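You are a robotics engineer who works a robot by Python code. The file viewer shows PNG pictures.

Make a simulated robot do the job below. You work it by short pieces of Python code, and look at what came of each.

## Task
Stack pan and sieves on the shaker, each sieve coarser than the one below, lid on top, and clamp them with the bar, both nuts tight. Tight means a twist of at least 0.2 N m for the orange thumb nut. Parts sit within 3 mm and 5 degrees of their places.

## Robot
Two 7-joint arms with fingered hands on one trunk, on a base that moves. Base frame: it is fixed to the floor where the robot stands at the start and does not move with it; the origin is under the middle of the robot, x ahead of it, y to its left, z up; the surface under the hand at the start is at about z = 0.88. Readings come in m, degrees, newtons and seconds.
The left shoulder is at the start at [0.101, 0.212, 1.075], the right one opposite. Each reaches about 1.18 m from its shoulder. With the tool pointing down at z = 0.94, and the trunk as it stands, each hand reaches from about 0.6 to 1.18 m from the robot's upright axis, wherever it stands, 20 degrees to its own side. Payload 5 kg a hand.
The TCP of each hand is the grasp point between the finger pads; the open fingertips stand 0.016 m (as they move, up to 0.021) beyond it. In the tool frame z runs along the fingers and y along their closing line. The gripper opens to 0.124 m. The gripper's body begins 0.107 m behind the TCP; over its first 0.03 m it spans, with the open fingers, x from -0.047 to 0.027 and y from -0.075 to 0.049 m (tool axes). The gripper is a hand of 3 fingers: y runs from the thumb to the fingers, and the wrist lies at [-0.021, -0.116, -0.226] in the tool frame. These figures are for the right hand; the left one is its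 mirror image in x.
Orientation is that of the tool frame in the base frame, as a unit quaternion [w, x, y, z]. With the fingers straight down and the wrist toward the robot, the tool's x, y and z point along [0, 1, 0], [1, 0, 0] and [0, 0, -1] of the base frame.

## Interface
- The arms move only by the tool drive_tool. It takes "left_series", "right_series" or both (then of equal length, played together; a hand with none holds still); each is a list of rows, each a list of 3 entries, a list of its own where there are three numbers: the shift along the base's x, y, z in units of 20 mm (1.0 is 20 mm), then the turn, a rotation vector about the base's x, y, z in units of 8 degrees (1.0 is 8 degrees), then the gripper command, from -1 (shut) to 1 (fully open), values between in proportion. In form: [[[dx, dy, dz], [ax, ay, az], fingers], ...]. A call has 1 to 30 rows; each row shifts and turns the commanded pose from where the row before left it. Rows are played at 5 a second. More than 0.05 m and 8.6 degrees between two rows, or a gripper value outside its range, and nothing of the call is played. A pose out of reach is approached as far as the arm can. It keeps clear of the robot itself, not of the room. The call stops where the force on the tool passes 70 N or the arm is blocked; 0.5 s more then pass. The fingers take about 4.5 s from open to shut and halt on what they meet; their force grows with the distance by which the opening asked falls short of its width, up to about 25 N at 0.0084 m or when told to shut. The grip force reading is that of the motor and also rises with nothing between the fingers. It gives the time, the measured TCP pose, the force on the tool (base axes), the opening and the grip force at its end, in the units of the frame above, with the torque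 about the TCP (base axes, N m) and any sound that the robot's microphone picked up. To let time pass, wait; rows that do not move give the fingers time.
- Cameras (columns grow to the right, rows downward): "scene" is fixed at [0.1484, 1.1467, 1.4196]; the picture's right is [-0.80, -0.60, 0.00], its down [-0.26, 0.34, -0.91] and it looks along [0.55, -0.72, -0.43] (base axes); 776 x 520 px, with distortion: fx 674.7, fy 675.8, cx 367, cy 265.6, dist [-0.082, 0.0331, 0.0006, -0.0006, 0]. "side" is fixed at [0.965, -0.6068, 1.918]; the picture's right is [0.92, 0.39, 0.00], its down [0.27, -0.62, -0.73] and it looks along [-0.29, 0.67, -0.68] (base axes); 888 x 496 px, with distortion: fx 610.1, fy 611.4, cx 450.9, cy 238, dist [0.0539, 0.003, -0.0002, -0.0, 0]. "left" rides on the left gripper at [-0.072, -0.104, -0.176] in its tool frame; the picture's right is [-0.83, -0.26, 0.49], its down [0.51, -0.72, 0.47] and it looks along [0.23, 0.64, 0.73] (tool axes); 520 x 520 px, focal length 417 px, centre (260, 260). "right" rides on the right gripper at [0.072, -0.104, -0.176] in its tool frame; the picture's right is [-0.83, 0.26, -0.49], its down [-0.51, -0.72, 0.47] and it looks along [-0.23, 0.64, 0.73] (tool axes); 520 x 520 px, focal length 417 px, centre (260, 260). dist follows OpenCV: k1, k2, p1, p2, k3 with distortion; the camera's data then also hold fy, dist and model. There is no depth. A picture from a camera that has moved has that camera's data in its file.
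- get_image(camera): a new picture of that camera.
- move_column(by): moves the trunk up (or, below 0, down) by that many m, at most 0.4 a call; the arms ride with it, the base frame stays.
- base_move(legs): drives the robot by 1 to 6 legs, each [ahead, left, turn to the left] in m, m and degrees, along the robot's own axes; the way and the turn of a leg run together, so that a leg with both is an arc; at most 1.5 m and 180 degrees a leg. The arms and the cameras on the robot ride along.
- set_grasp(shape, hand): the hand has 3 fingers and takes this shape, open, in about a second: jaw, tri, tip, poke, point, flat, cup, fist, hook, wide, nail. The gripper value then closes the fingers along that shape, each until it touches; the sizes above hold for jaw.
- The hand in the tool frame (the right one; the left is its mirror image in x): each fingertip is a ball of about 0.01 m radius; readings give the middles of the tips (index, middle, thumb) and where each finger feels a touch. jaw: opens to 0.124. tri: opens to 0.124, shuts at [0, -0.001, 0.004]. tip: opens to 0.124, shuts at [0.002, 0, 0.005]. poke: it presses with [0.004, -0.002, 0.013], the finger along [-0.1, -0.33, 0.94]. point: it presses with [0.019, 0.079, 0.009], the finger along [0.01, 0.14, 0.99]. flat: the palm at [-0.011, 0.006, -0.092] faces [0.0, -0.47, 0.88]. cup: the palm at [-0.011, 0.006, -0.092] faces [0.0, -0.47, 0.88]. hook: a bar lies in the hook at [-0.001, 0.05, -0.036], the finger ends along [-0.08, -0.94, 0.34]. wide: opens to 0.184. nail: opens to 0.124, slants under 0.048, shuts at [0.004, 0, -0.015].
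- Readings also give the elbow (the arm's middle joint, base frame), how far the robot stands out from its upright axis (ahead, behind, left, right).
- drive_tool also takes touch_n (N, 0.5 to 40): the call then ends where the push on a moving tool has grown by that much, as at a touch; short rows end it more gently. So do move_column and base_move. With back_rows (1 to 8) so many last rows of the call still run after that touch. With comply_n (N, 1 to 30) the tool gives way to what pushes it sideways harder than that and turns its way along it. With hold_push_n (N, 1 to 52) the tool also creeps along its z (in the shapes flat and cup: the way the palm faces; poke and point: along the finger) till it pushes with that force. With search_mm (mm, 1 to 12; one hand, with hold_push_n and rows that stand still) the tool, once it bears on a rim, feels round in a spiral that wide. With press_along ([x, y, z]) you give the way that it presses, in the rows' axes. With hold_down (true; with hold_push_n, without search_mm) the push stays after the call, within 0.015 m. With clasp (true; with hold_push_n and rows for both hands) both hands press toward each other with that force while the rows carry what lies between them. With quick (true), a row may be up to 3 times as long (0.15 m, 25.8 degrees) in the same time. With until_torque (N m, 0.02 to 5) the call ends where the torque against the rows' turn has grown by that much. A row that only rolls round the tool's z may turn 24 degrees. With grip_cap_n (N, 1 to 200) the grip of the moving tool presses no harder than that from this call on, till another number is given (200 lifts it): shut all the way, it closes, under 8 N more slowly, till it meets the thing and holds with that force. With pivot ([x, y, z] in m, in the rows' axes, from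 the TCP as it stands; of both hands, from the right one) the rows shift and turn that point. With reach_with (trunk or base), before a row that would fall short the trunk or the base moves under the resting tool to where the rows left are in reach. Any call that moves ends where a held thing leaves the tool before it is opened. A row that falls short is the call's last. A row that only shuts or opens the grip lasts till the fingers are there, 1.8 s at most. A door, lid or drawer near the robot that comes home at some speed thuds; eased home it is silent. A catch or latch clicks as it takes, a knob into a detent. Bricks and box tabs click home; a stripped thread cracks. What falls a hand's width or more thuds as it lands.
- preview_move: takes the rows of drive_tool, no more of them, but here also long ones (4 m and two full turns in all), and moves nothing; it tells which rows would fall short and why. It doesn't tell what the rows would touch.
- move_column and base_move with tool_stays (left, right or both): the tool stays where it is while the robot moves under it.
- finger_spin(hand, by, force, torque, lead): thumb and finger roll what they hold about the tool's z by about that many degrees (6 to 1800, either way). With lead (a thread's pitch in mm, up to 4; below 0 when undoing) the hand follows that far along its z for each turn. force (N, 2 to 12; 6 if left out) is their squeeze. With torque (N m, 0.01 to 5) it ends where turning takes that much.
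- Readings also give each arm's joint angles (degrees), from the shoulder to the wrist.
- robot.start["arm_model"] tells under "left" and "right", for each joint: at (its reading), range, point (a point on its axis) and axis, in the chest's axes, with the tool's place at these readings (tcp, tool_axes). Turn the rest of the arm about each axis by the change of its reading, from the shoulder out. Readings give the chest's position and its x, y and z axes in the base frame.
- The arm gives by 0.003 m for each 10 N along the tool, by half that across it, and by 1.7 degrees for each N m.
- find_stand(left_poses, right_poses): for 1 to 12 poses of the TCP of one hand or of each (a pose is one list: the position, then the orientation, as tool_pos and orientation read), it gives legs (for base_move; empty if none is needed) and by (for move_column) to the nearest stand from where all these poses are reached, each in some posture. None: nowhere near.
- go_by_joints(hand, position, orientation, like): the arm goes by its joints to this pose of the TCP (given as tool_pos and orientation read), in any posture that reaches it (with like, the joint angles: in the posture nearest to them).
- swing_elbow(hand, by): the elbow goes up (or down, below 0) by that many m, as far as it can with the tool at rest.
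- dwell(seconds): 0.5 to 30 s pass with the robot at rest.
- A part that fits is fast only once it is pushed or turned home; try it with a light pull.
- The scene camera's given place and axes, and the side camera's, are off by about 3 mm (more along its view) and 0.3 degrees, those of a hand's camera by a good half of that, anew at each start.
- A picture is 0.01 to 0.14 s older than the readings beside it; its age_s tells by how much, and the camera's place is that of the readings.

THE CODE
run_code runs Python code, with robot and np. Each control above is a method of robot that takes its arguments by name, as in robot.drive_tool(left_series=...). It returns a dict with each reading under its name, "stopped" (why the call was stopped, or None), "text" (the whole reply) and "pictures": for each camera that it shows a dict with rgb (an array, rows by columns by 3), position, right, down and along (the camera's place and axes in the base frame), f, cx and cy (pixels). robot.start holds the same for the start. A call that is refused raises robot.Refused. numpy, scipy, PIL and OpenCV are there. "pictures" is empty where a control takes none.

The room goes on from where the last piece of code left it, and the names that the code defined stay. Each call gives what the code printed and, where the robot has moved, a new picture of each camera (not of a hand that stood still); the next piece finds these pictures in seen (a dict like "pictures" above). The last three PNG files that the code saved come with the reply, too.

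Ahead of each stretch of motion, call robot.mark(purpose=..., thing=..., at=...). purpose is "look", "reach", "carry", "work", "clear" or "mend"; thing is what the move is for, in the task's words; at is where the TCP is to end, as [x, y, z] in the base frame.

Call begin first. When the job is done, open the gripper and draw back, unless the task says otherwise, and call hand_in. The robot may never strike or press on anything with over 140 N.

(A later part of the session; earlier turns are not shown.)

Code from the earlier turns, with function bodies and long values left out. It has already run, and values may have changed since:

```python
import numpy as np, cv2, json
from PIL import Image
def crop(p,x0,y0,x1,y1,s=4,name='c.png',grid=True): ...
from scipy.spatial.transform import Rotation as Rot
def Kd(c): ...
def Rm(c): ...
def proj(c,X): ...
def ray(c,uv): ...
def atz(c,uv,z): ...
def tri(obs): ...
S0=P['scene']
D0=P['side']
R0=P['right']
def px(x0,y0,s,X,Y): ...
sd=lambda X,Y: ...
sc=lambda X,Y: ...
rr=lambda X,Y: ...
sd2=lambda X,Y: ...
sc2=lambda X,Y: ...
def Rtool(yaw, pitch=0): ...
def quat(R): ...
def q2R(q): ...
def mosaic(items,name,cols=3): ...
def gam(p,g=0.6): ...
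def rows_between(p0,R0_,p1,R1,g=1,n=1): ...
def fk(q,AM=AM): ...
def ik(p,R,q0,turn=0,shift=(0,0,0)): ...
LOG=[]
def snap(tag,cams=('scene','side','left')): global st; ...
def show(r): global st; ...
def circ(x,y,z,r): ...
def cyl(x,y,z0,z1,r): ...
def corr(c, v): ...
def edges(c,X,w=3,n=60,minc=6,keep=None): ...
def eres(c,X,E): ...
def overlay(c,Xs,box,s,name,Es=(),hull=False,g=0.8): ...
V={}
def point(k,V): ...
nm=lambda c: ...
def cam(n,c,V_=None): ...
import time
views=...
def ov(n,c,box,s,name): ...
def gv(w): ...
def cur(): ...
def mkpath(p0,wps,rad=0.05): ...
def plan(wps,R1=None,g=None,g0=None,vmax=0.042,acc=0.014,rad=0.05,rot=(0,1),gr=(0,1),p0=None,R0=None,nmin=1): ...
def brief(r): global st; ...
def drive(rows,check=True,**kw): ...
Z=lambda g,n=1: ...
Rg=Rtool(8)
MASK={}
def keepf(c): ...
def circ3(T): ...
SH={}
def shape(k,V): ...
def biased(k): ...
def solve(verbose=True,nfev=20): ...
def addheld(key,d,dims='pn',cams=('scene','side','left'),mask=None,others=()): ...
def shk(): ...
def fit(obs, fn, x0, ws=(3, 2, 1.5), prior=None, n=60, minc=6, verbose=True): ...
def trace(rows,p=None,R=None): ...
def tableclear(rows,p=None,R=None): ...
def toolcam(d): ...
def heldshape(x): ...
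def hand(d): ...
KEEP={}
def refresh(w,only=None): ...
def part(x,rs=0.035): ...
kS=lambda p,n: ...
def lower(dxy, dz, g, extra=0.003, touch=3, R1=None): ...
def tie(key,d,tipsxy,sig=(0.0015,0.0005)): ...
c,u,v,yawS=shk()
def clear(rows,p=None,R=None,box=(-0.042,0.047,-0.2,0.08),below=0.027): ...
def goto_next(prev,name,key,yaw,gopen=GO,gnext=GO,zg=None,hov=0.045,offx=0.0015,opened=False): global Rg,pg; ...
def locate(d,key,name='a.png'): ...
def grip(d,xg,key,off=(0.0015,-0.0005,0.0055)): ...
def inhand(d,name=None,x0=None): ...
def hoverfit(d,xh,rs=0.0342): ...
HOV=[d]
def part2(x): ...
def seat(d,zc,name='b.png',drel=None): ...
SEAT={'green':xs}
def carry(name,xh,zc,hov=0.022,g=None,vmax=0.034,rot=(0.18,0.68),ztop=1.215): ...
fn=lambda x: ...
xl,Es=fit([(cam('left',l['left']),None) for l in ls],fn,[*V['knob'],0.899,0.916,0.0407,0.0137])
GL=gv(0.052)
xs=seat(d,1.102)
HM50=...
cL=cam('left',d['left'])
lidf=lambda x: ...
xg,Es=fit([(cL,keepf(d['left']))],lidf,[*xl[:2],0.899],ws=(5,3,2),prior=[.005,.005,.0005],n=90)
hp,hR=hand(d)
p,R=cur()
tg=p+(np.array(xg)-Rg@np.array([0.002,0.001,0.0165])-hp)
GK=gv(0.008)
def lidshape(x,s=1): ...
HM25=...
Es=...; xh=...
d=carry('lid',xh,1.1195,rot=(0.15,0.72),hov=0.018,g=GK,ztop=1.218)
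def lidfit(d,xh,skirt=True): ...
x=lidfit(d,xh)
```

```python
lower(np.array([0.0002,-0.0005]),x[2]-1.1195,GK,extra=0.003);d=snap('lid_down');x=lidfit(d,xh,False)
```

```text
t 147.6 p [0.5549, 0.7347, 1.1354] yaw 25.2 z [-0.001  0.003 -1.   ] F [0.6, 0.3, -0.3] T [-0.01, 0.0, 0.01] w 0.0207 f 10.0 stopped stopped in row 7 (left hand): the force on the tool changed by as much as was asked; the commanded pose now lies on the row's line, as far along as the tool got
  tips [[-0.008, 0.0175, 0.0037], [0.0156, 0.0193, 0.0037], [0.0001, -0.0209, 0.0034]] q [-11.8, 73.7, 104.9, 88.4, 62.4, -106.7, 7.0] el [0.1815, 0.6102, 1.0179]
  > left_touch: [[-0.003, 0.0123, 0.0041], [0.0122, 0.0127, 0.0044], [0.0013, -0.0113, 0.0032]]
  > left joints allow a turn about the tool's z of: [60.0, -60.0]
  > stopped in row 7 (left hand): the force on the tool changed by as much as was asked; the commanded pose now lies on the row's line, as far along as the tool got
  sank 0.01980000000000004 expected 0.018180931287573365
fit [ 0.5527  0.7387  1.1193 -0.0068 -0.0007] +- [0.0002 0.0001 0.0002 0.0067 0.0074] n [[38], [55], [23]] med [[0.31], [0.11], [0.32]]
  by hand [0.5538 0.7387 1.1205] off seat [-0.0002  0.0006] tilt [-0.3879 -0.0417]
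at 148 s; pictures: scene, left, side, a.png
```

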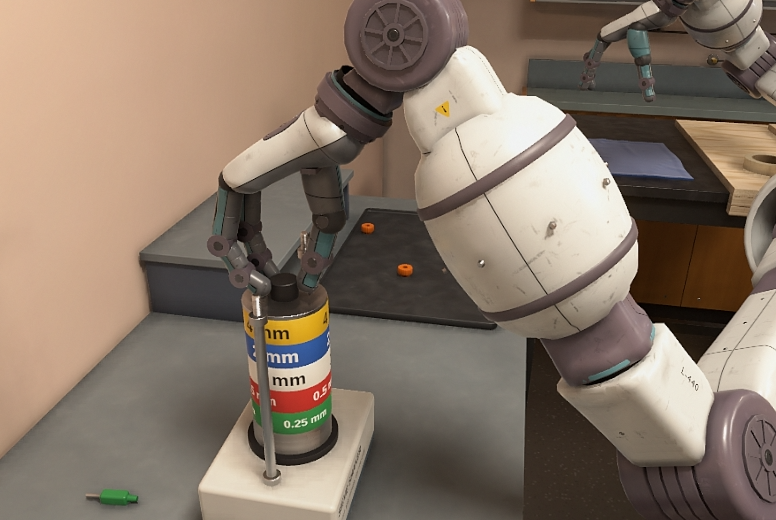

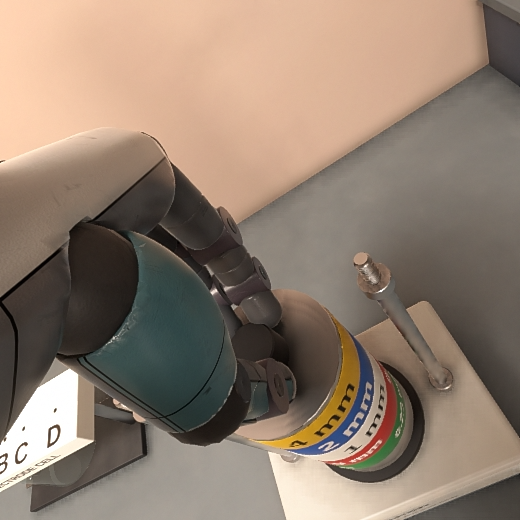

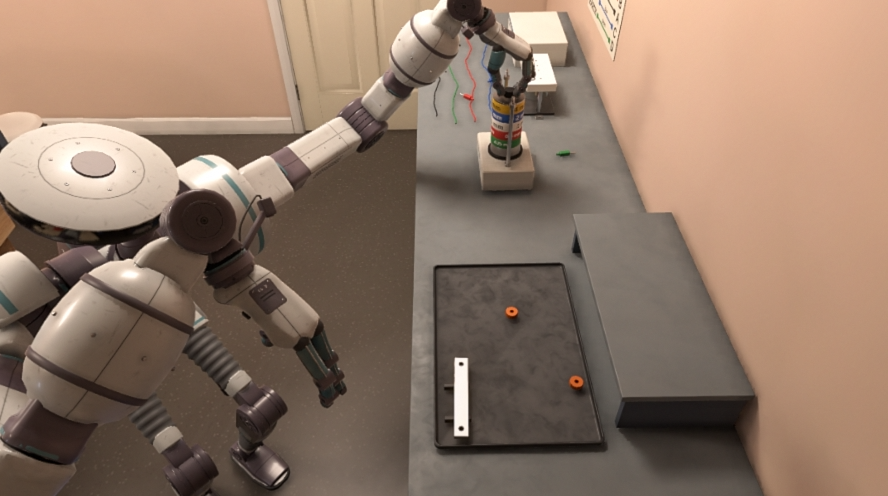

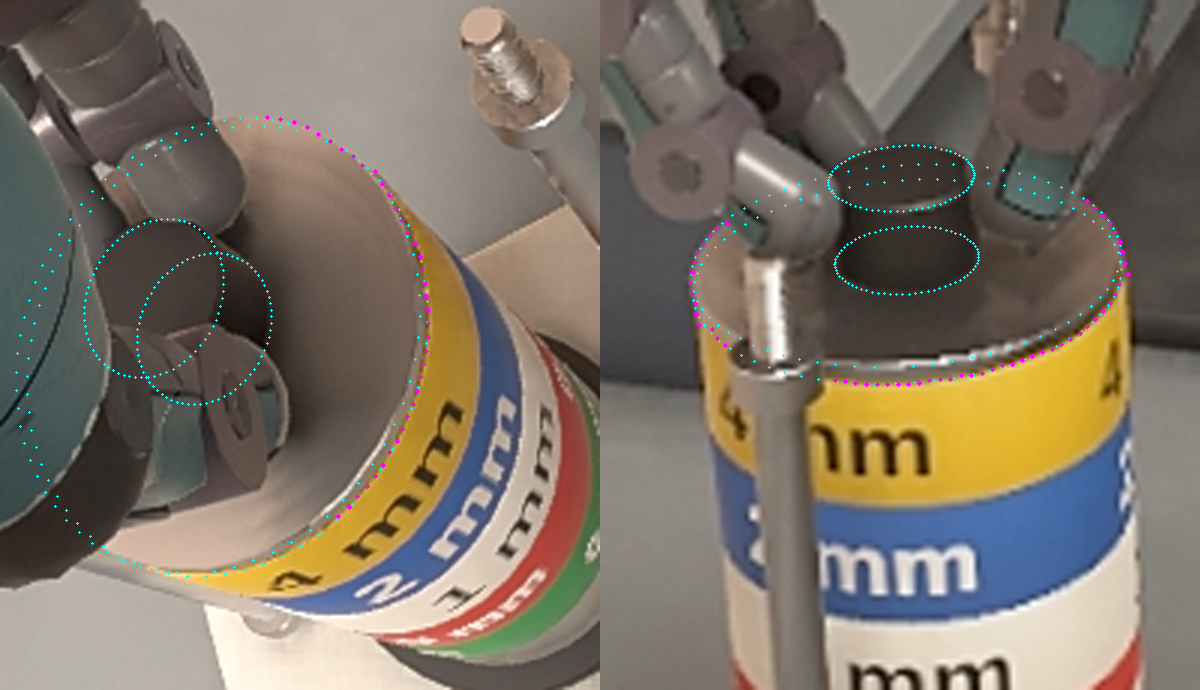

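```python
def byTag(t): return [l for l in LOG if l['tag']==t][-1]
def barpts(o,Rr,L,Wd,T,rh=0.0055):
    B=np.array([[a*Wd/2,b*L/2,z] for a in(-1,1) for b in(-1,1) for z in(0,-T)])
    return [B@Rr.T+o,B[::2]@Rr.T+o,circ(0,0.07,0,rh)@Rr.T+o,circ(0,-0.07,0,rh)@Rr.T+o]
bc=(V['holeL']+V['holeR'])/2;bv=V['holeL']-V['holeR'];byaw=np.arctan2(-bv[0],bv[1]);print(bc,np.degrees(byaw),np.linalg.norm(bv))
fn=lambda x:barpts(np.array(x[:3]),Rot.from_euler('z',x[3]).as_matrix(),*x[4:8])
obs=[(cam('left',byTag(t)['left']),None) for t in('pan_above','pan_grip','blue_above','blue_grip')]+[(cam('right',R0),None),(cam('side',D0),None)]
xb,Es=fit(obs,lambda x:fn(x)[1:],[*bc,V['barz'][0],byaw,0.166,0.026,0.008,0.0055],n=80,ws=(4,2,1.5))
ims=[]
for (cc,_),E,k in zip(obs[:4],Es,['holeL','holeL','holeR','holeR']):
    q=proj(cc,point(k,V))[0].round();q[0]=min(q[0],465);ims.append(overlay(cc,fn(xb),(q[0]-55,q[1]-50,q[0]+55,q[1]+50),5,None,E,g=0.6))
Image.fromarray(np.vstack([np.hstack(ims[:2]),np.hstack(ims[2:])])).save('b.png')
l=byTag('red_down');cc=cam('left',l['left'])
overlay(cc,[cyl(*V['rodN'],V['rodz'][1],V['rodz'][2],0.004),shape('colN',V)],(215,30,325,160),8,'a.png')
l=byTag('lid_down');crop(l['left'],80,385,160,440,10,'c.png');print(proj(cam('left',l['left']),[point('rodFarTop',V),point('rodFarCol',V)]))
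```

```text
[ 0.7264 -0.0003] 22.458744490660166 0.1399587992469113
fit [ 0.727  -0.0001  0.9084  0.394   0.1698  0.0262  0.008   0.0047] +- [0.0001 0.0001 0.0002 0.0005 0.0003 0.0001 0.01   0.    ] n [[33, 33, 0], [34, 38, 0], [32, 0, 41], [23, 0, 49], [80, 17, 14], [80, 9, 10]] med [[0.28, 0.25], [0.27, 0.36], [0.58, 0.19], [0.37, 0.62], [0.28, 0.19, 0.48], [0.39, 0.23, 0.35]]
[[118.6139 399.1146]
 [145.0038 407.0783]]
at 148 s; pictures: b.png, a.png, c.png
```

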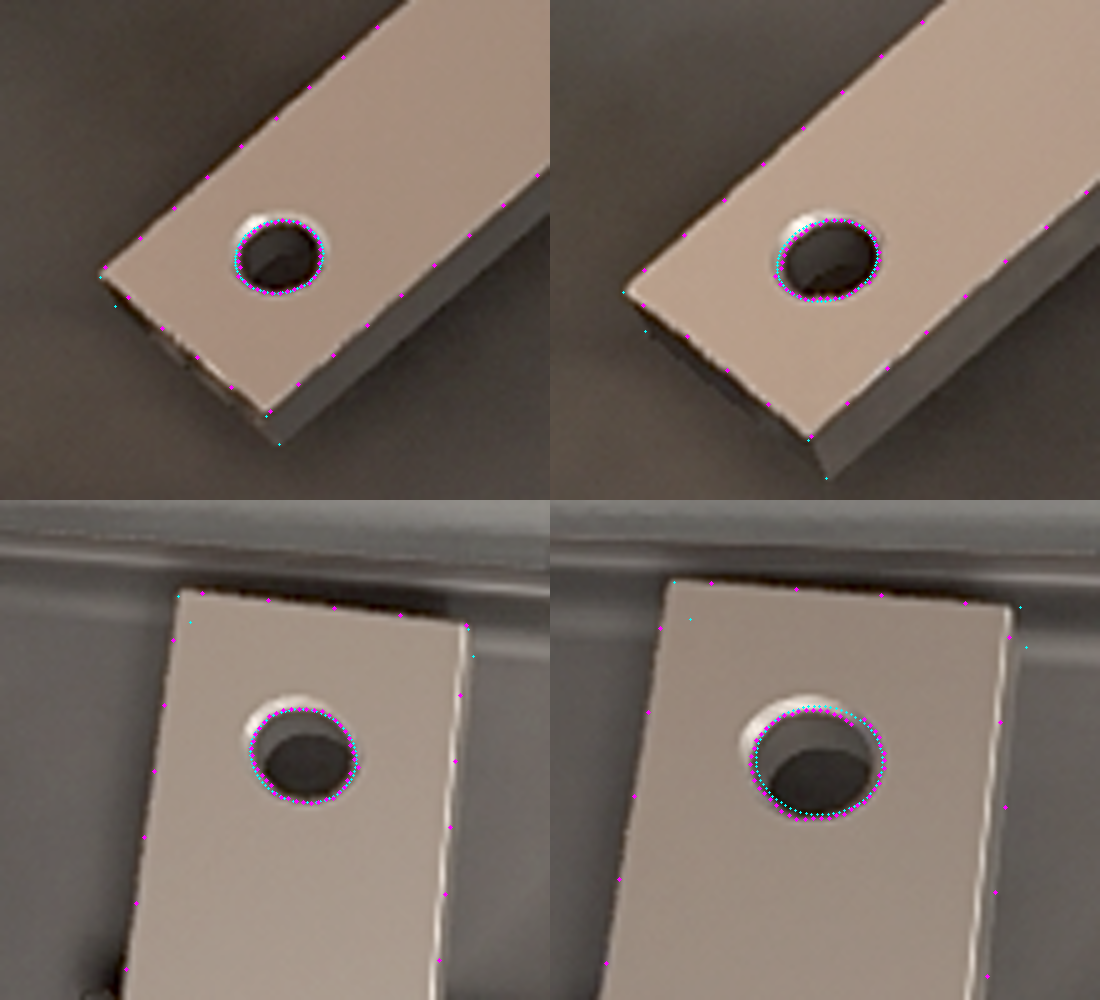

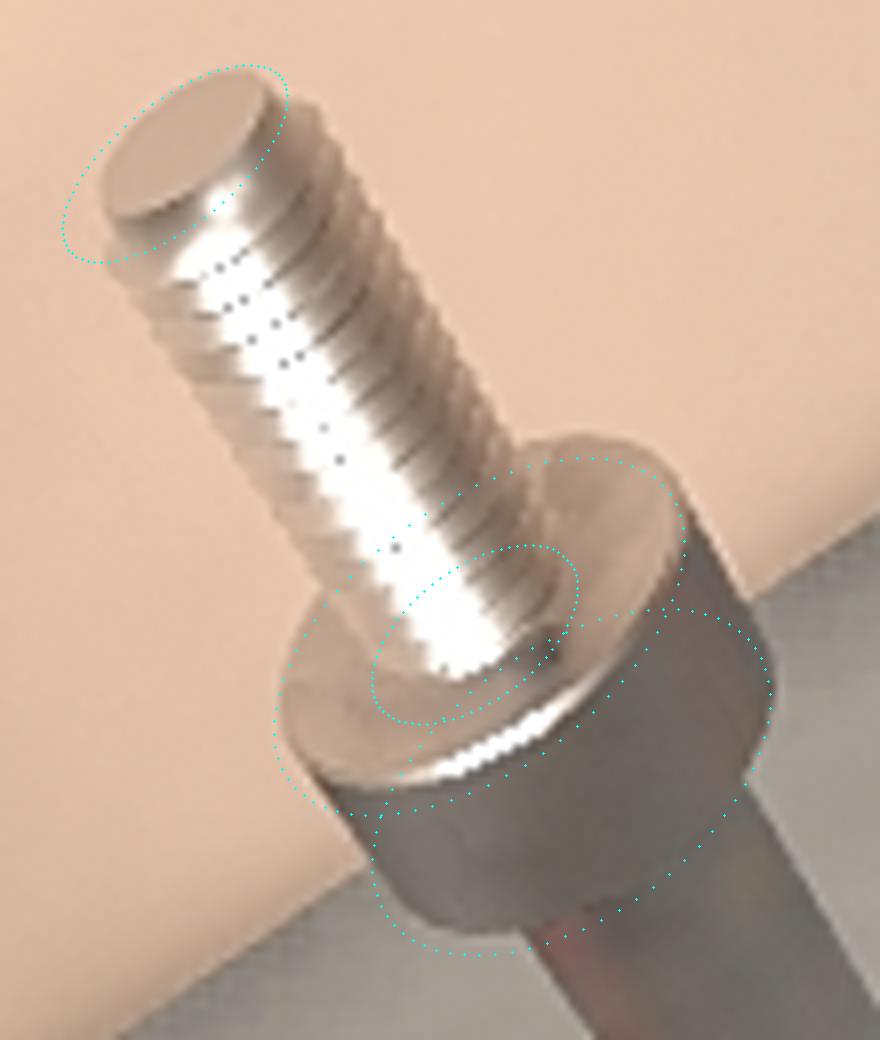

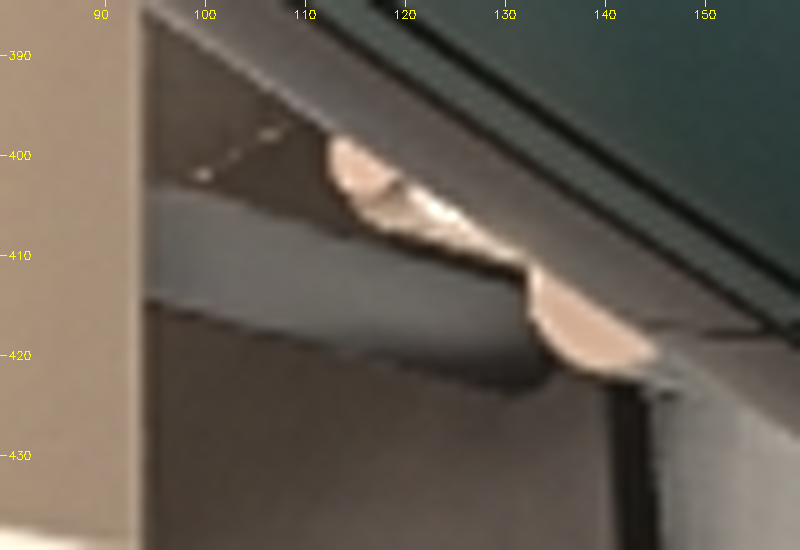

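```python
V['barc']=xb[:2].copy()
d=goto_next('lid','bar','barc',np.degrees(xb[3]),gopen=GL,gnext=GL,zg=0.910,offx=0.002,hov=0.035);del V['barc']
MASK[id(d['left'])]=[HM50];cL=cam('left',d['left'])
def barw(x):
    Rr=Rot.from_euler('z',x[3]).as_matrix()@Rot.from_rotvec([x[4],x[5],0]).as_matrix()
    return barpts(np.array(x[:3]),Rr,0.1698,0.026,0.008,0.0055)+[circ(0,s*0.07,-0.0008,0.0047)@Rr.T+np.array(x[:3]) for s in(1,-1)]
sel=lambda L_,idx:[L_[i] for i in idx]
xg,Es=fit([(cL,keepf(d['left']))],lambda x:sel(barw([*x,0,0]),[1,5]),[*xb[:2],0.9092,xb[3]],ws=(5,3,2),prior=[.005,.005,.0005,.003],n=120)
overlay(cL,barw([*xg,0,0]),(200,260,460,480),4,'a.png',Es[0],g=0.6)
dr=byTag('lid_released');MASK[id(dr['left'])]=[HM50]
obs=[(cam('scene',d['scene']),lambda p,n:not(248<p[0]<268)),(cam('left',dr['left']),keepf(dr['left'])),(cam('side',d['side']),None)]
xs,Es=fit(obs,lidshape,[*c,1.1195,0,0],prior=[.003,.003,.003,.05,.05],n=90);SEAT['lid']=xs;print(xs[:2]-c)
overlay(obs[0][0],lidshape(xs),(225,220,345,350),7,'b.png',Es[0]);
```

```text
24 0.011073507043361297
t 149.2 p [0.5549, 0.7346, 1.1355] yaw 25.2 z [-0.001  0.003 -1.   ] F [-0.1, -0.2, 0.3] T [0.01, 0.01, 0.0] w 0.0509 f 0.1 stopped None
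  tips [[-0.0078, 0.035, 0.0051], [0.0153, 0.0347, 0.0045], [0.0003, -0.0371, 0.0039]] q [-11.8, 73.7, 104.9, 88.4, 62.4, -106.7, 7.0] el [0.1825, 0.6048, 1.0168]
  > left_mean force: [0.1, 0.15, 0.24]
  > left joints allow a turn about the tool's z of: [60.0, -60.0]
t 154.4 p [0.7282, -0.0012, 0.9463] yaw 22.7 z [ 0.006  0.001 -1.   ] F [-0.1, -0.7, -0.4] T [-0.04, -0.01, 0.01] w 0.0512 f 0.0 stopped None
  tips [[-0.0078, 0.035, 0.0051], [0.0153, 0.0347, 0.0045], [0.0003, -0.0371, 0.0039]] q [-35.7, 125.5, 82.1, 121.1, 65.6, -99.0, 101.8] el [0.5179, 0.4059, 1.1621]
  > left joints allow a turn about the tool's z of: [260.0, -80.0]
fit [ 0.7274 -0.0011  0.9093  0.3945] +- [0.0002 0.0001 0.0005 0.0008] n [[73, 36]] med [[0.17, 0.31]]
fit [ 0.5521  0.7388  1.1198 -0.0006 -0.0091] +- [0.0001 0.0001 0.0001 0.0054 0.0058] n [[62, 64], [34, 50], [51, 25]] med [[0.2, 0.29], [0.29, 0.92], [0.35, 0.29]]
[-0.0008  0.0007]
at 154 s; pictures: scene, left, side, a.png, b.png
```

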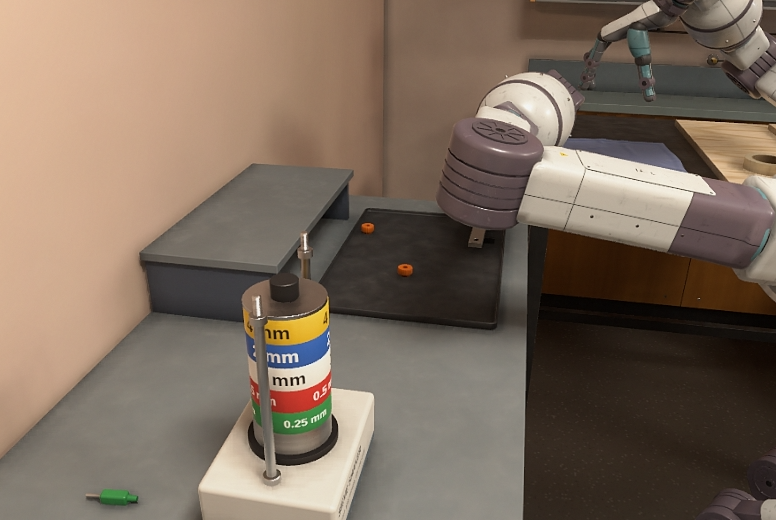

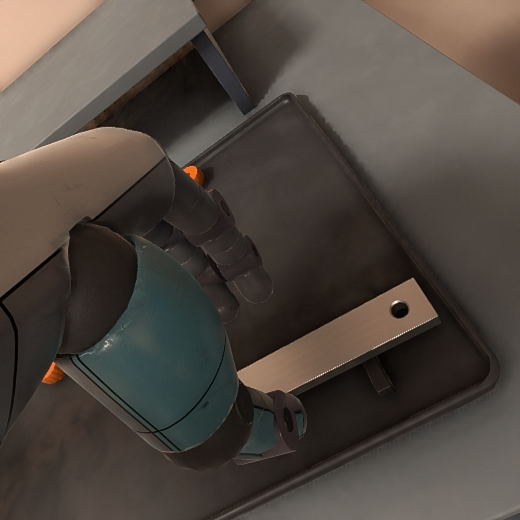

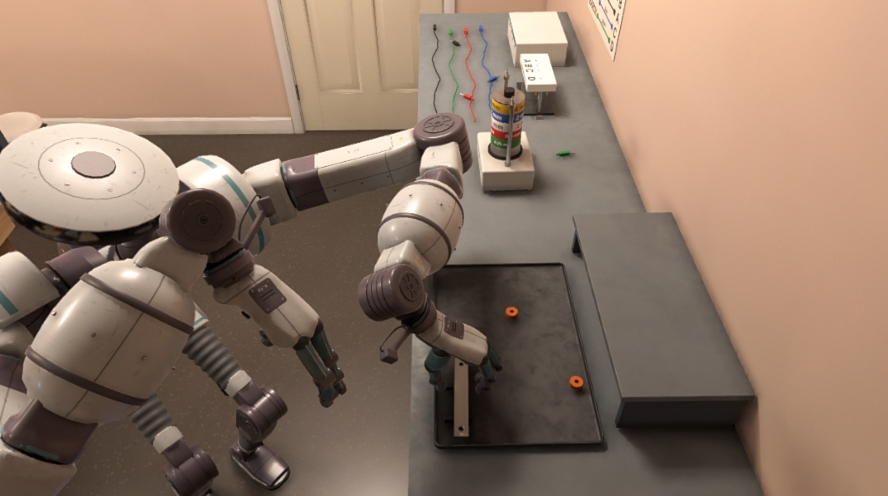

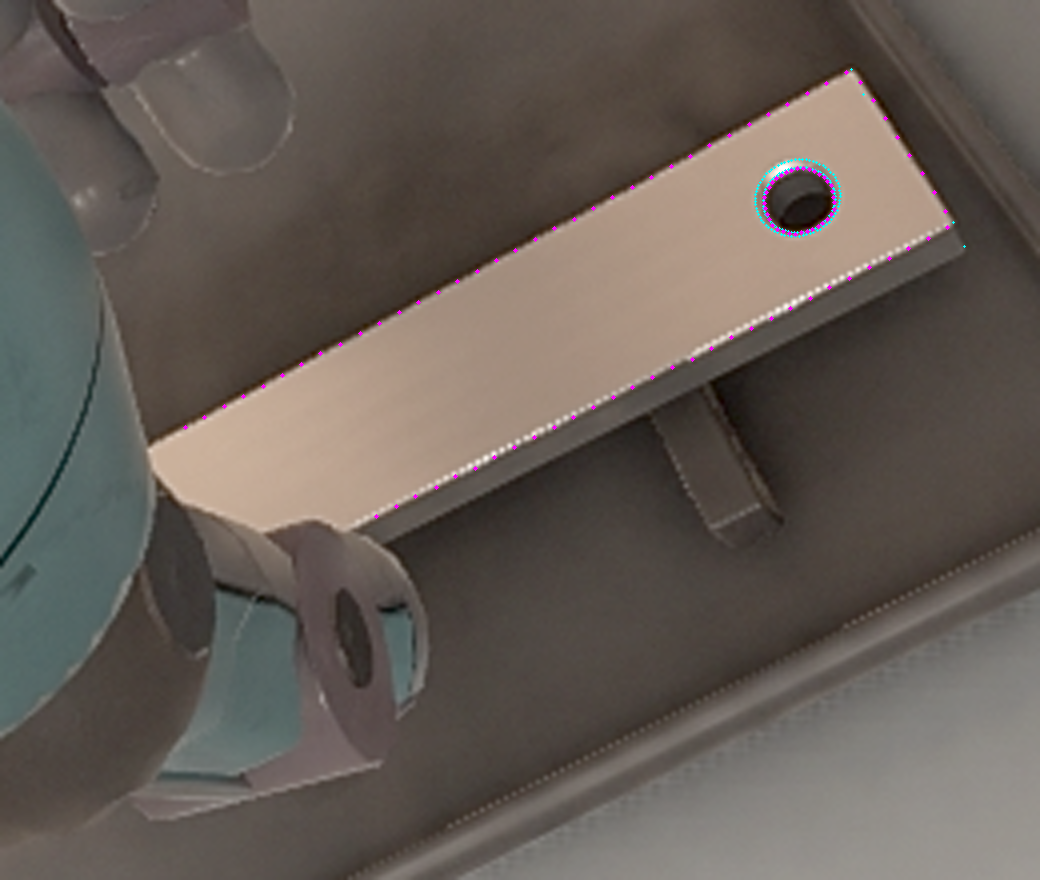

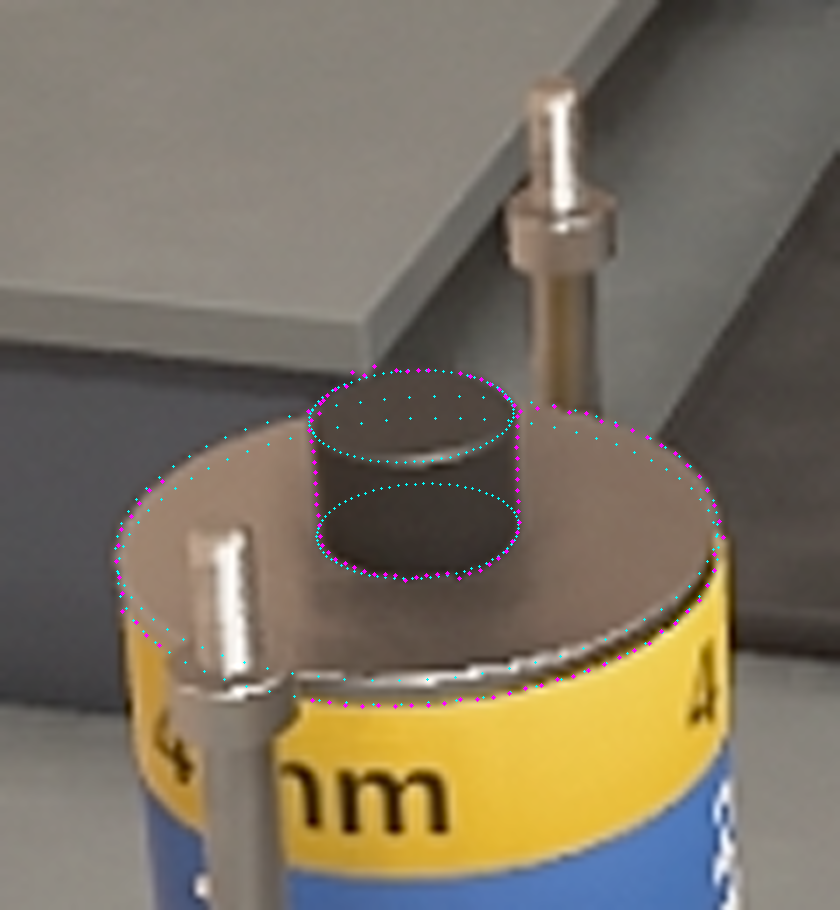

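```python
hp,hR=hand(d);p,R=cur()
tg=p+(np.array(xg[:3])-Rg@np.array([0.002,0.0,0.0002])-hp);print(tg)
drive(plan([tg],Rg,g=GL,acc=0.007)+Z(GL)+Z(GK,2),grip_cap_n=18);d=snap('bar_grip')
def barT(x):
    # bar in the tool frame: x=(pos, yaw, roll, pitch)
    Rr=Rot.from_rotvec([x[4],x[5],x[3]]).as_matrix()@np.array([[0,1,0],[1,0,0],[0,0,-1.]])
    return barpts(np.array(x[:3]),Rr,0.1698,0.026,0.008,0.0055)+[circ(0,s*0.07,-0.0008,0.0046)@Rr.T+np.array(x[:3]) for s in(1,-1)]
def barhand(d,x0,name='a.png'):
    MASK[id(d['left'])]=[HM25]
    x,Es=fit([(toolcam(d),keepf(d['left']))],lambda x:sel(barT(x),[1,5]),x0,ws=(6,3,2),prior=[.002,.001,.0007,.03,.03,.02],n=160)
    overlay(toolcam(d),barT(x),(200,220,440,420),4,name,Es[0],g=0.6);print('  deg',np.degrees(x[3:]));return x
xh=barhand(d,[0.002,0,0.0002,0,0,0])
```

```text
[ 0.7285 -0.002   0.9084]
t 157.2 p [0.7271, -0.0013, 0.9099] yaw 22.6 z [ 0.001 -0.006 -1.   ] F [-0.2, -0.3, 0.4] T [0.04, 0.02, 0.01] w 0.0236 f 18.4 stopped None
  tips [[-0.0091, 0.0202, 0.0047], [0.0148, 0.021, 0.0052], [-0.0002, -0.0203, 0.003]] q [-38.9, 125.2, 80.8, 121.8, 62.7, -96.9, 103.4] el [0.5189, 0.4074, 1.1455]
  > left_mean force: [0.16, 0.17, 0.18]
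  > left_touch: [[-0.0095, 0.0126, 0.0039], [0.0152, 0.0135, 0.0051], [-0.0007, -0.0134, 0.0028]]
  > left joints allow a turn about the tool's z of: [260.0, -80.0]
fit [ 0.002   0.0004 -0.0003 -0.0081  0.0173  0.0119] +- [0.0001 0.0003 0.0005 0.0052 0.0186 0.0096] n [[70, 38]] med [[0.12, 0.21]]
  deg [-0.4661  0.9884  0.6834]
at 157 s; pictures: scene, left, side, a.png
```

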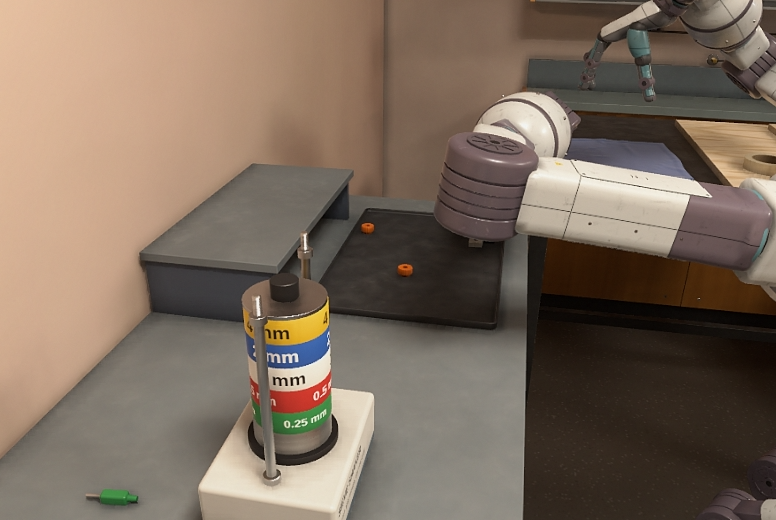

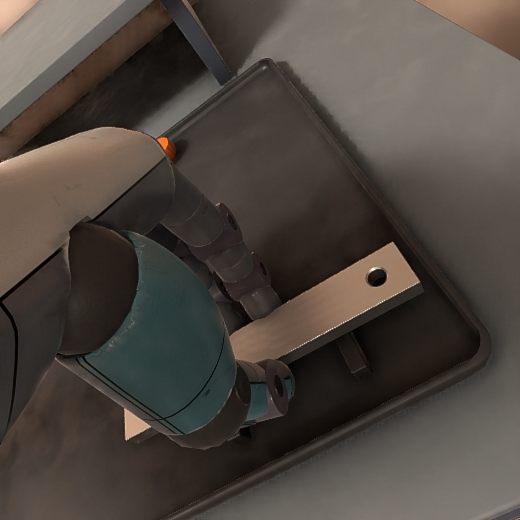

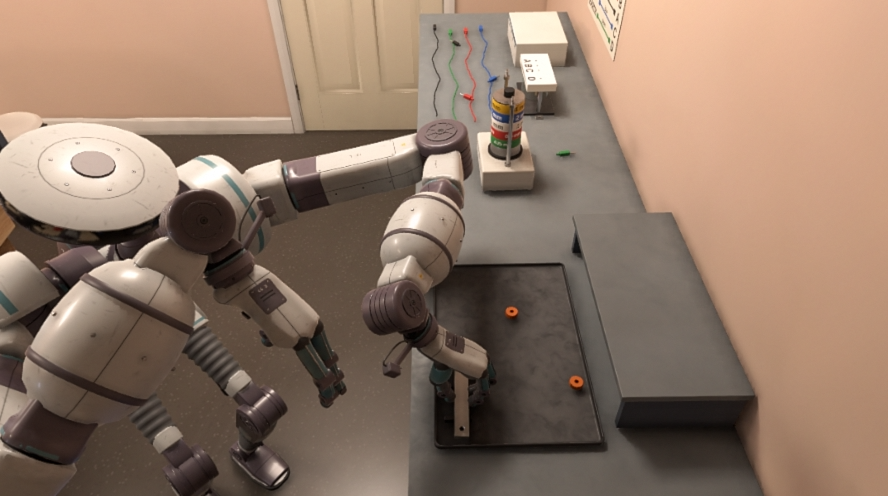

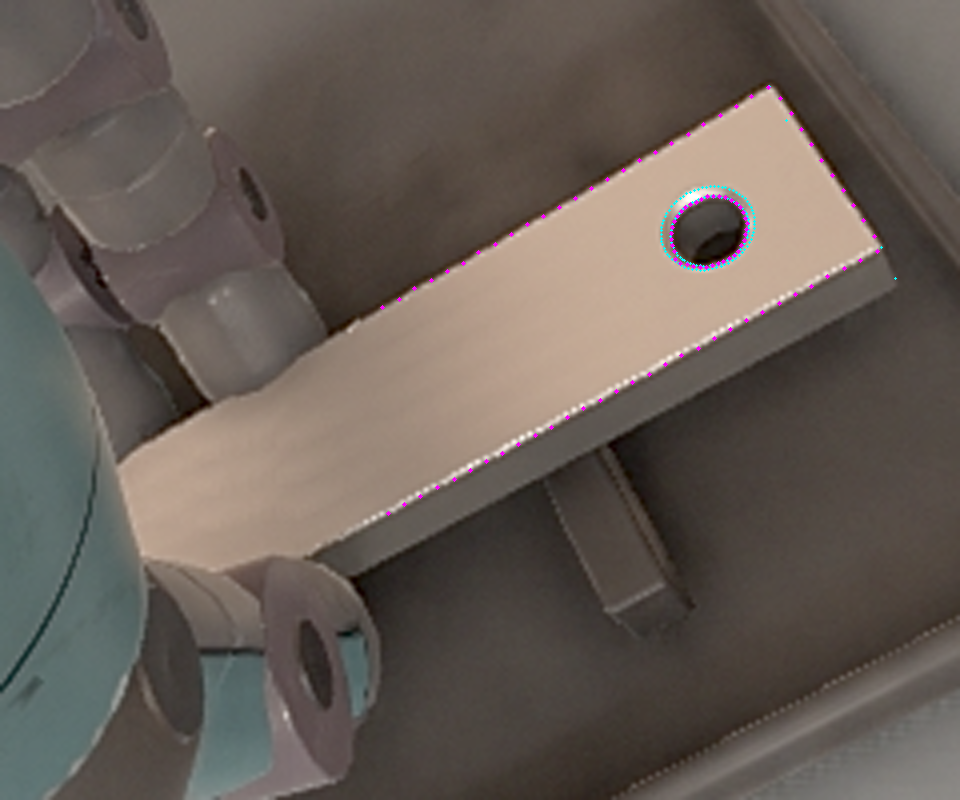

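```python
p,R=cur();RS=Rtool(yawS+np.degrees(xh[3]))
tgt=np.r_[c,1.1455]-RS@xh[:3]+[0.0005,0.0,0.001];top=np.r_[tgt[:2],1.215]
dirv=p-top;dirv[2]=0;dirv/=np.linalg.norm(dirv)
rows=plan([p+[0,0,0.1],top+0.25*dirv,top,tgt+[0,0,0.029]],RS,g=GK,rad=[0.06,0.08,0.04],rot=(0.1,0.7),vmax=0.036,acc=0.009)
print(len(rows),clear(rows,box=(-0.09,0.09,-0.03,0.03),below=0.008))
robot.mark(purpose='carry',thing='bar',at=tgt.tolist())
drive(rows);d=snap('bar_hover');xh=barhand(d,xh)
hp,hR=hand(d);Xs=[X@hR.T+hp for X in barT(xh)]
overlay(cam('scene',d['scene']),Xs,(220,190,340,340),7,'b.png');overlay(cam('side',d['side']),Xs,(485,45,535,120),12,'c.png')
print([X.mean(0) for X in Xs[2:4]],V['rodF'],V['rodN'])
```

```text
29 0.010175406160750633
t 163.4 p [0.554, 0.7362, 1.1739] yaw 24.7 z [-0.006  0.006 -1.   ] F [-0.5, 0.1, -0.9] T [-0.01, -0.01, 0.01] w 0.0234 f 18.5 stopped None
  tips [[-0.0081, 0.0203, 0.0037], [0.0146, 0.0203, 0.0038], [-0.0013, -0.0211, 0.0028]] q [-20.5, 76.7, 114.4, 85.2, 63.4, -108.1, 6.2] el [0.1916, 0.609, 1.0479]
  > left_touch: [[-0.0082, 0.0133, 0.0039], [0.0152, 0.0137, 0.0038], [-0.0013, -0.0136, 0.0028]]
  > left joints allow a turn about the tool's z of: [50.0, -50.0]
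fit [ 0.0021  0.0002 -0.0004 -0.0022 -0.0005  0.001 ] +- [0.0001 0.0003 0.0005 0.0072 0.0215 0.0103] n [[70, 38]] med [[0.38, 0.4]]
  deg [-0.1246 -0.0271  0.0591]
[array([0.5241, 0.8013, 1.1734]), array([0.5828, 0.6742, 1.1723])] [0.5231 0.8014] [0.5827 0.6748]
at 163 s; pictures: scene, left, side, a.png, b.png, c.png
```

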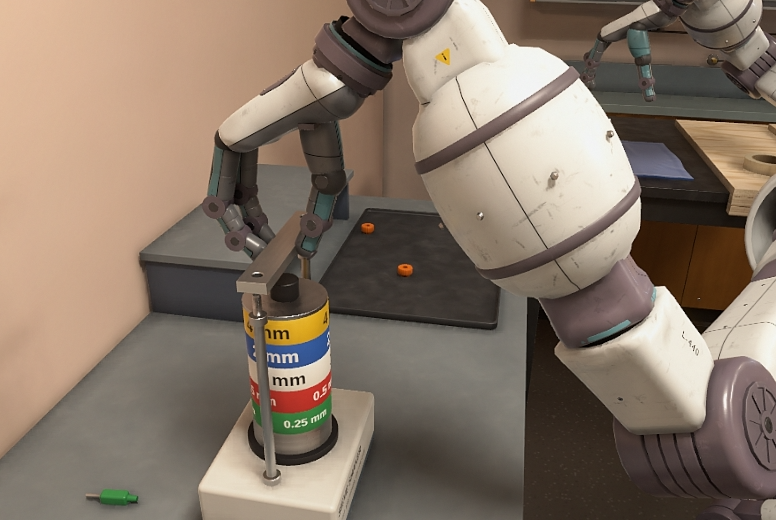

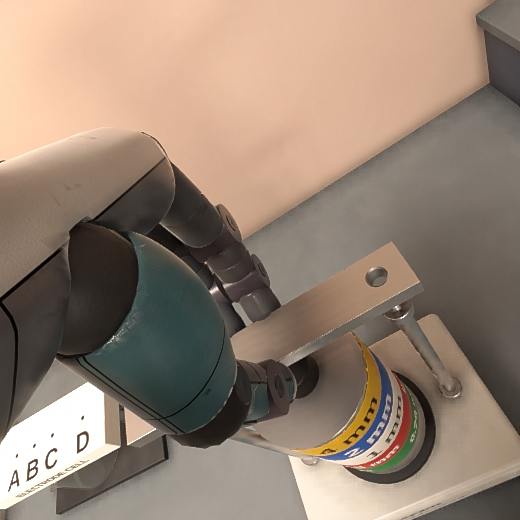

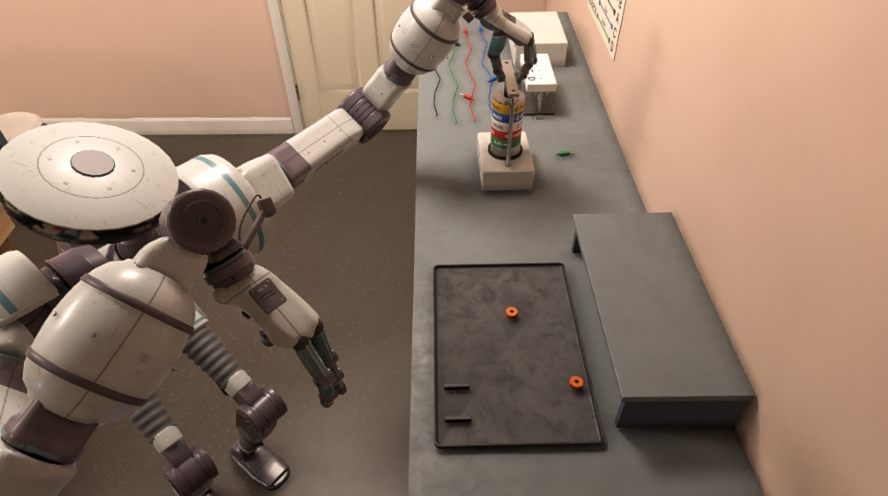

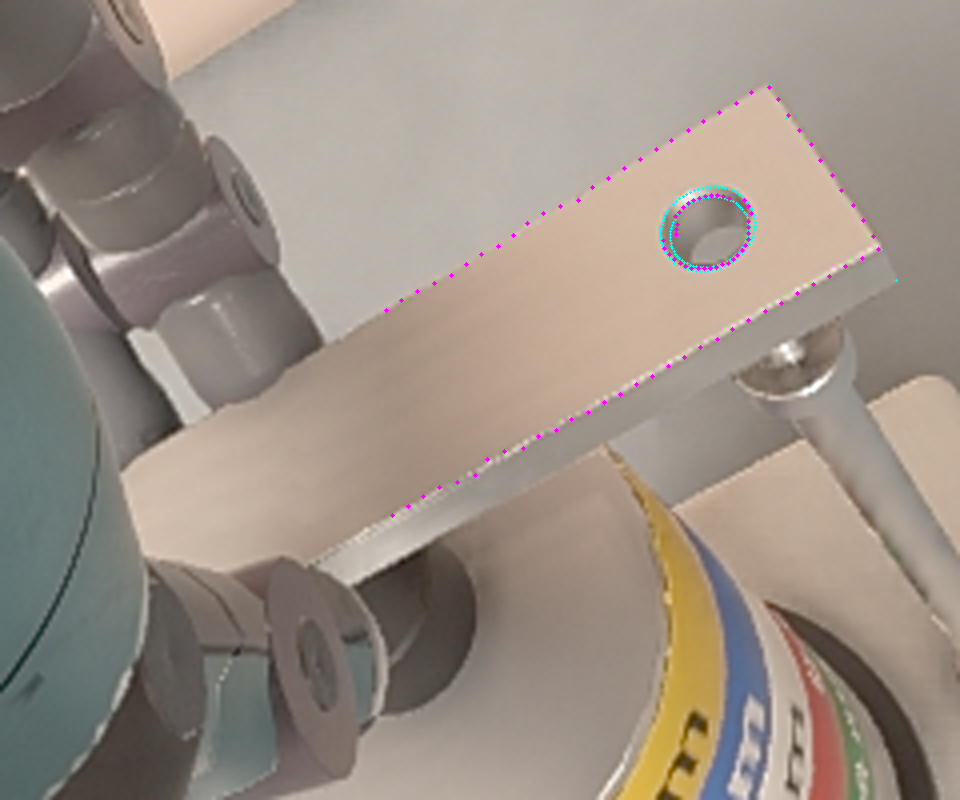

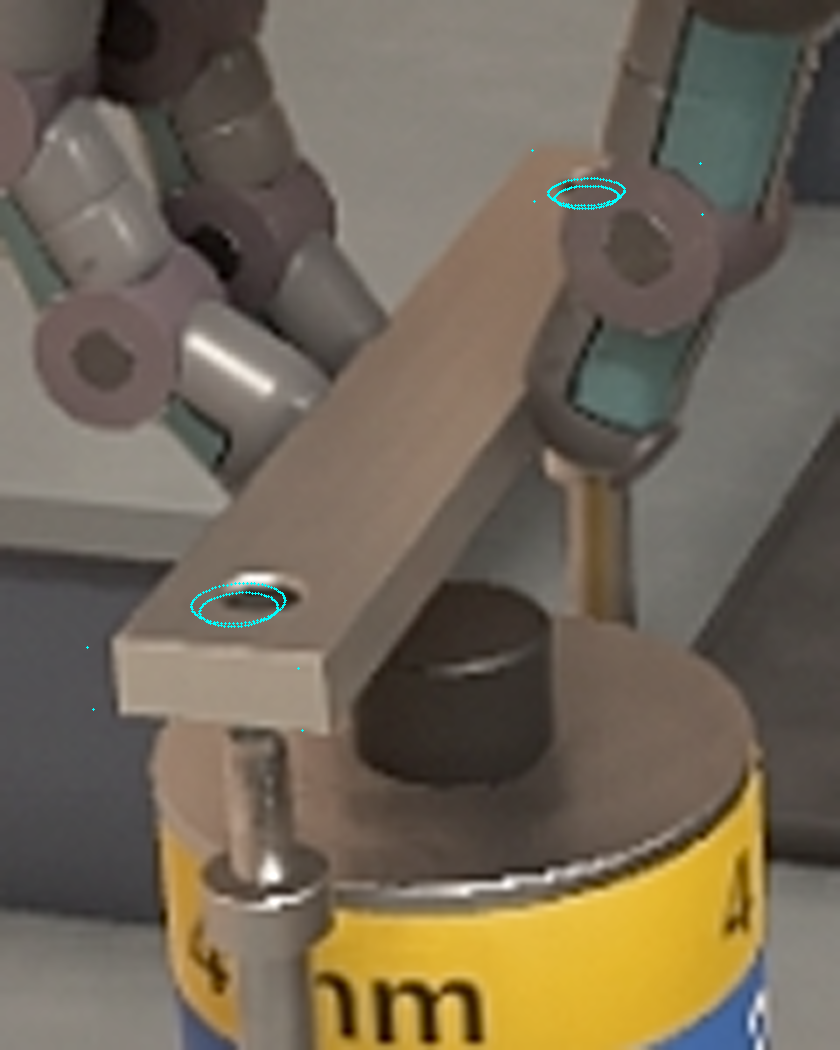

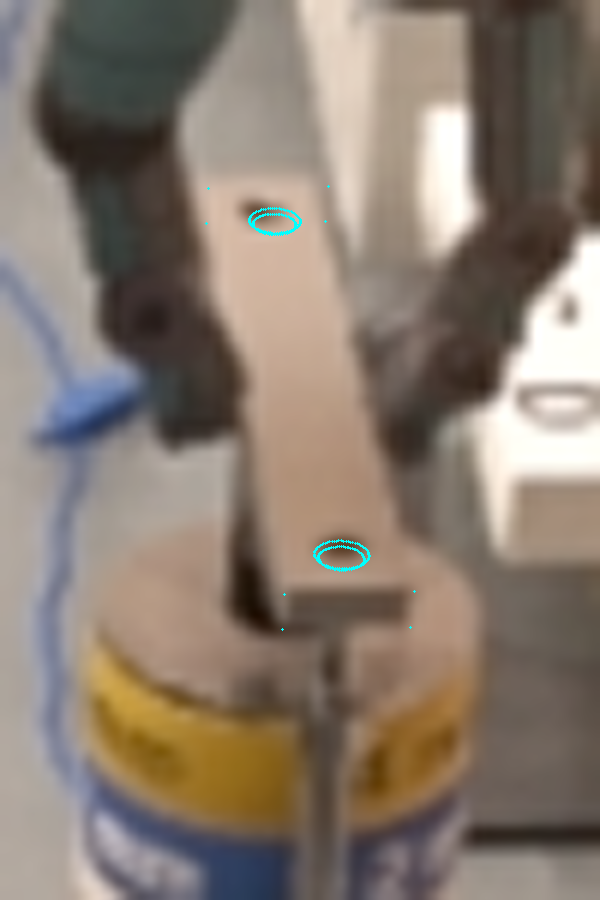

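```python
dB=d
SH['studN']=lambda W:np.vstack([cyl(*W['rodN'],W['rodz'][1],W['rodz'][2]-0.0015,W['stud'][0]),circ(*W['rodN'],W['rodz'][2],W['stud'][1])])
SH['studF']=lambda W:np.vstack([cyl(*W['rodF'],W['rodz'][1],W['rodz'][2]-0.0015,W['stud'][0]),circ(*W['rodF'],W['rodz'][2],W['stud'][1])])
SH['shaftN']=lambda W:cyl(*W['rodN'],0.975,1.12,W['stud'][2]);SH['shaftF']=lambda W:cyl(*W['rodF'],0.975,1.12,W['stud'][2])
V['stud']=np.array([0.0039,0.0031,0.005])
def axis_dir(n,c_,key):
    a=proj(cam(n,c_),[[*V[key],1.15],[*V[key],1.10]]);a=a[1]-a[0];return a/np.linalg.norm(a)
newv=[]
for t in ['0.25 mm sieve_hover','0.5 mm sieve_hover','1 mm sieve_hover','4 mm sieve_hover','lid_hover','bar_hover']:
    L_=byTag(t)['left'];a=axis_dir('left',L_,'rodN')
    ks=['colN','shaftN','ring']+(['studN'] if t!='bar_hover' else [])
    views.append(('left',L_,ks));newv.append(L_)
    KEEP[(id(L_),'colN')]=(lambda a,lo_:lambda p,n:lo_<n@a<0.65)(a,-0.75 if t!='bar_hover' else -0.1)
    KEEP[(id(L_),'studN')]=(lambda a:lambda p,n:n@a<0.2)(a)
    KEEP[(id(L_),'shaftN')]=(lambda a:lambda p,n:abs(n@a)<0.15)(a)
    KEEP[(id(L_),'ring')]=lambda p,n:n@np.array([0.85,0.53])>0.4
for k,key in(('studN','rodN'),('studF','rodF'),('shaftN','rodN'),('shaftF','rodF')):
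    a=axis_dir('scene',S0,key);views[0][2].append(k)
    KEEP[(id(S0),k)]=(lambda a,k:lambda p,n:(n@a<0.2) if k[1]=='t' else abs(n@a)<0.15)(a,k)
for cc in newv+[S0]: refresh(3,cc)
t0=time.time();solve(False,10)
for cc in newv+[S0]: refresh(1.5,cc)
solve(True,10);print(time.time()-t0)
ov('left',dB['left'],(340,240,480,490),4,'a.png');ov('scene',S0,(235,225,325,345),8,'b.png');ov('left',byTag('lid_hover')['left'],(340,240,480,490),4,'c.png')
```

```text
c_scene [ 0.0026 -0.0004  0.     -0.003  -0.0001  0.0023] +- [0.0007 0.0012 0.0014 0.0007 0.0008 0.0009]
c_side [-0.0002  0.0006 -0.0031  0.0002  0.0013  0.0024] +- [0.0019 0.0019 0.0018 0.0013 0.0013 0.0013]
c_left [ 0.0003  0.0023  0.0036 -0.001   0.0027  0.0025] +- [0.0008 0.0007 0.001  0.001  0.0008 0.0008]
c_right [ 0.0033  0.0003 -0.0015  0.0004  0.0043 -0.0003] +- [0.001  0.001  0.0012 0.0016 0.0017 0.0014]
green [0.8137 0.1033] +- [0.0005 0.0006]
blue [ 0.8275 -0.0055] +- [0.0006 0.0007]
white [0.8325 0.2419] +- [0.0005 0.0007]
red [0.759  0.3376] +- [0.0005 0.0006]
yellow [0.6536 0.3029] +- [0.0004 0.0006]
pan [0.667 0.163] +- [0.0004 0.0006]
nutA [0.7474 0.2379] +- [0.0005 0.0006]
nutB [0.9202 0.1193] +- [0.0006 0.0007]
knob [0.9236 0.0344] +- [0.0006 0.0007]
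holeL [0.6997 0.0644] +- [0.0006 0.0006]
holeR [ 0.7532 -0.0651] +- [0.0007 0.0007]
sv [0.8946 0.9206 0.041 ] +- [0.0013 0.0013 0.0002]
nut [0.8934 0.9038 0.0128] +- [0.0014 0.0014 0.0002]
lid [0.8977 0.8988 0.0407] +- [0.0014 0.0014 0.0002]
kn [0.916  0.0137] +- [0.0014 0.0001]
barz [0.9104] +- [0.0014]
pn [0.8948 0.9205 0.0411] +- [0.0014 0.0014 0.0002]
rodN [0.5828 0.6747] +- [0.0004 0.0005]
rodF [0.5232 0.8015] +- [0.0005 0.0006]
rodz [0.9594 1.1373 1.1565] +- [0.0014 0.0013 0.0013]
ring [0.9519 0.9597 0.0477 0.037 ] +- [0.0014 0.0014 0.0002 0.02  ]
n_139699137366400 [ 0.      0.0002 -0.0002 -0.0001 -0.0001 -0.0004]
n_139698860850624 [ 0.0006 -0.0001 -0.0004  0.0002  0.0014 -0.0003]
n_139698860850688 [ 0.0003 -0.0001  0.0002  0.0002  0.0008  0.0003]
n_139699137340544 [ 0.0003 -0.     -0.0002  0.0001  0.0008  0.    ]
n_139698869088896 [-0.0005  0.0003  0.0001 -0.0001 -0.0006  0.0002]
bias [ 0.0058 -0.0197  0.0376 -0.022 ] +- [0.1044 0.1115 0.194  0.1581]
pan_h [0.6698 0.1636] +- [0.0004 0.0006]
n_139698869088704 [-0.0003 -0.0002  0.0003  0.0001 -0.0003 -0.0005]
col [0.0073 0.008 ] +- [0.0002 0.    ]
foot [0.009] +- [0.02]
pan_hov [0.5547 0.7394 1.0017] +- [0.0004 0.0005 0.0014]
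n_139698869160448 [-0.0002  0.0002  0.0006  0.0001 -0.0006  0.0004]
stud [0.0039 0.0031 0.0049] +- [0.     0.0001 0.    ]
n_139698857755456 [-0.0001 -0.001   0.0008  0.0007 -0.0007  0.0004]
n_139698857966144 [ 0.0004  0.0003 -0.0006 -0.0007  0.0004  0.    ]
n_139698869187456 [ 0.     -0.0001 -0.0007 -0.0006  0.0005 -0.0002]
n_139698869188672 [-0.0004  0.0002  0.0004  0.0003 -0.0007  0.0002]
n_139698858042944 [ 0.0004  0.0001 -0.0001  0.0001  0.0003  0.    ]
n_139698869173696 [-0.0002  0.0004 -0.0001 -0.0004 -0.0001  0.0001]
cost 195.00455975544665
15.453701257705688
at 163 s; pictures: a.png, b.png, c.png
```

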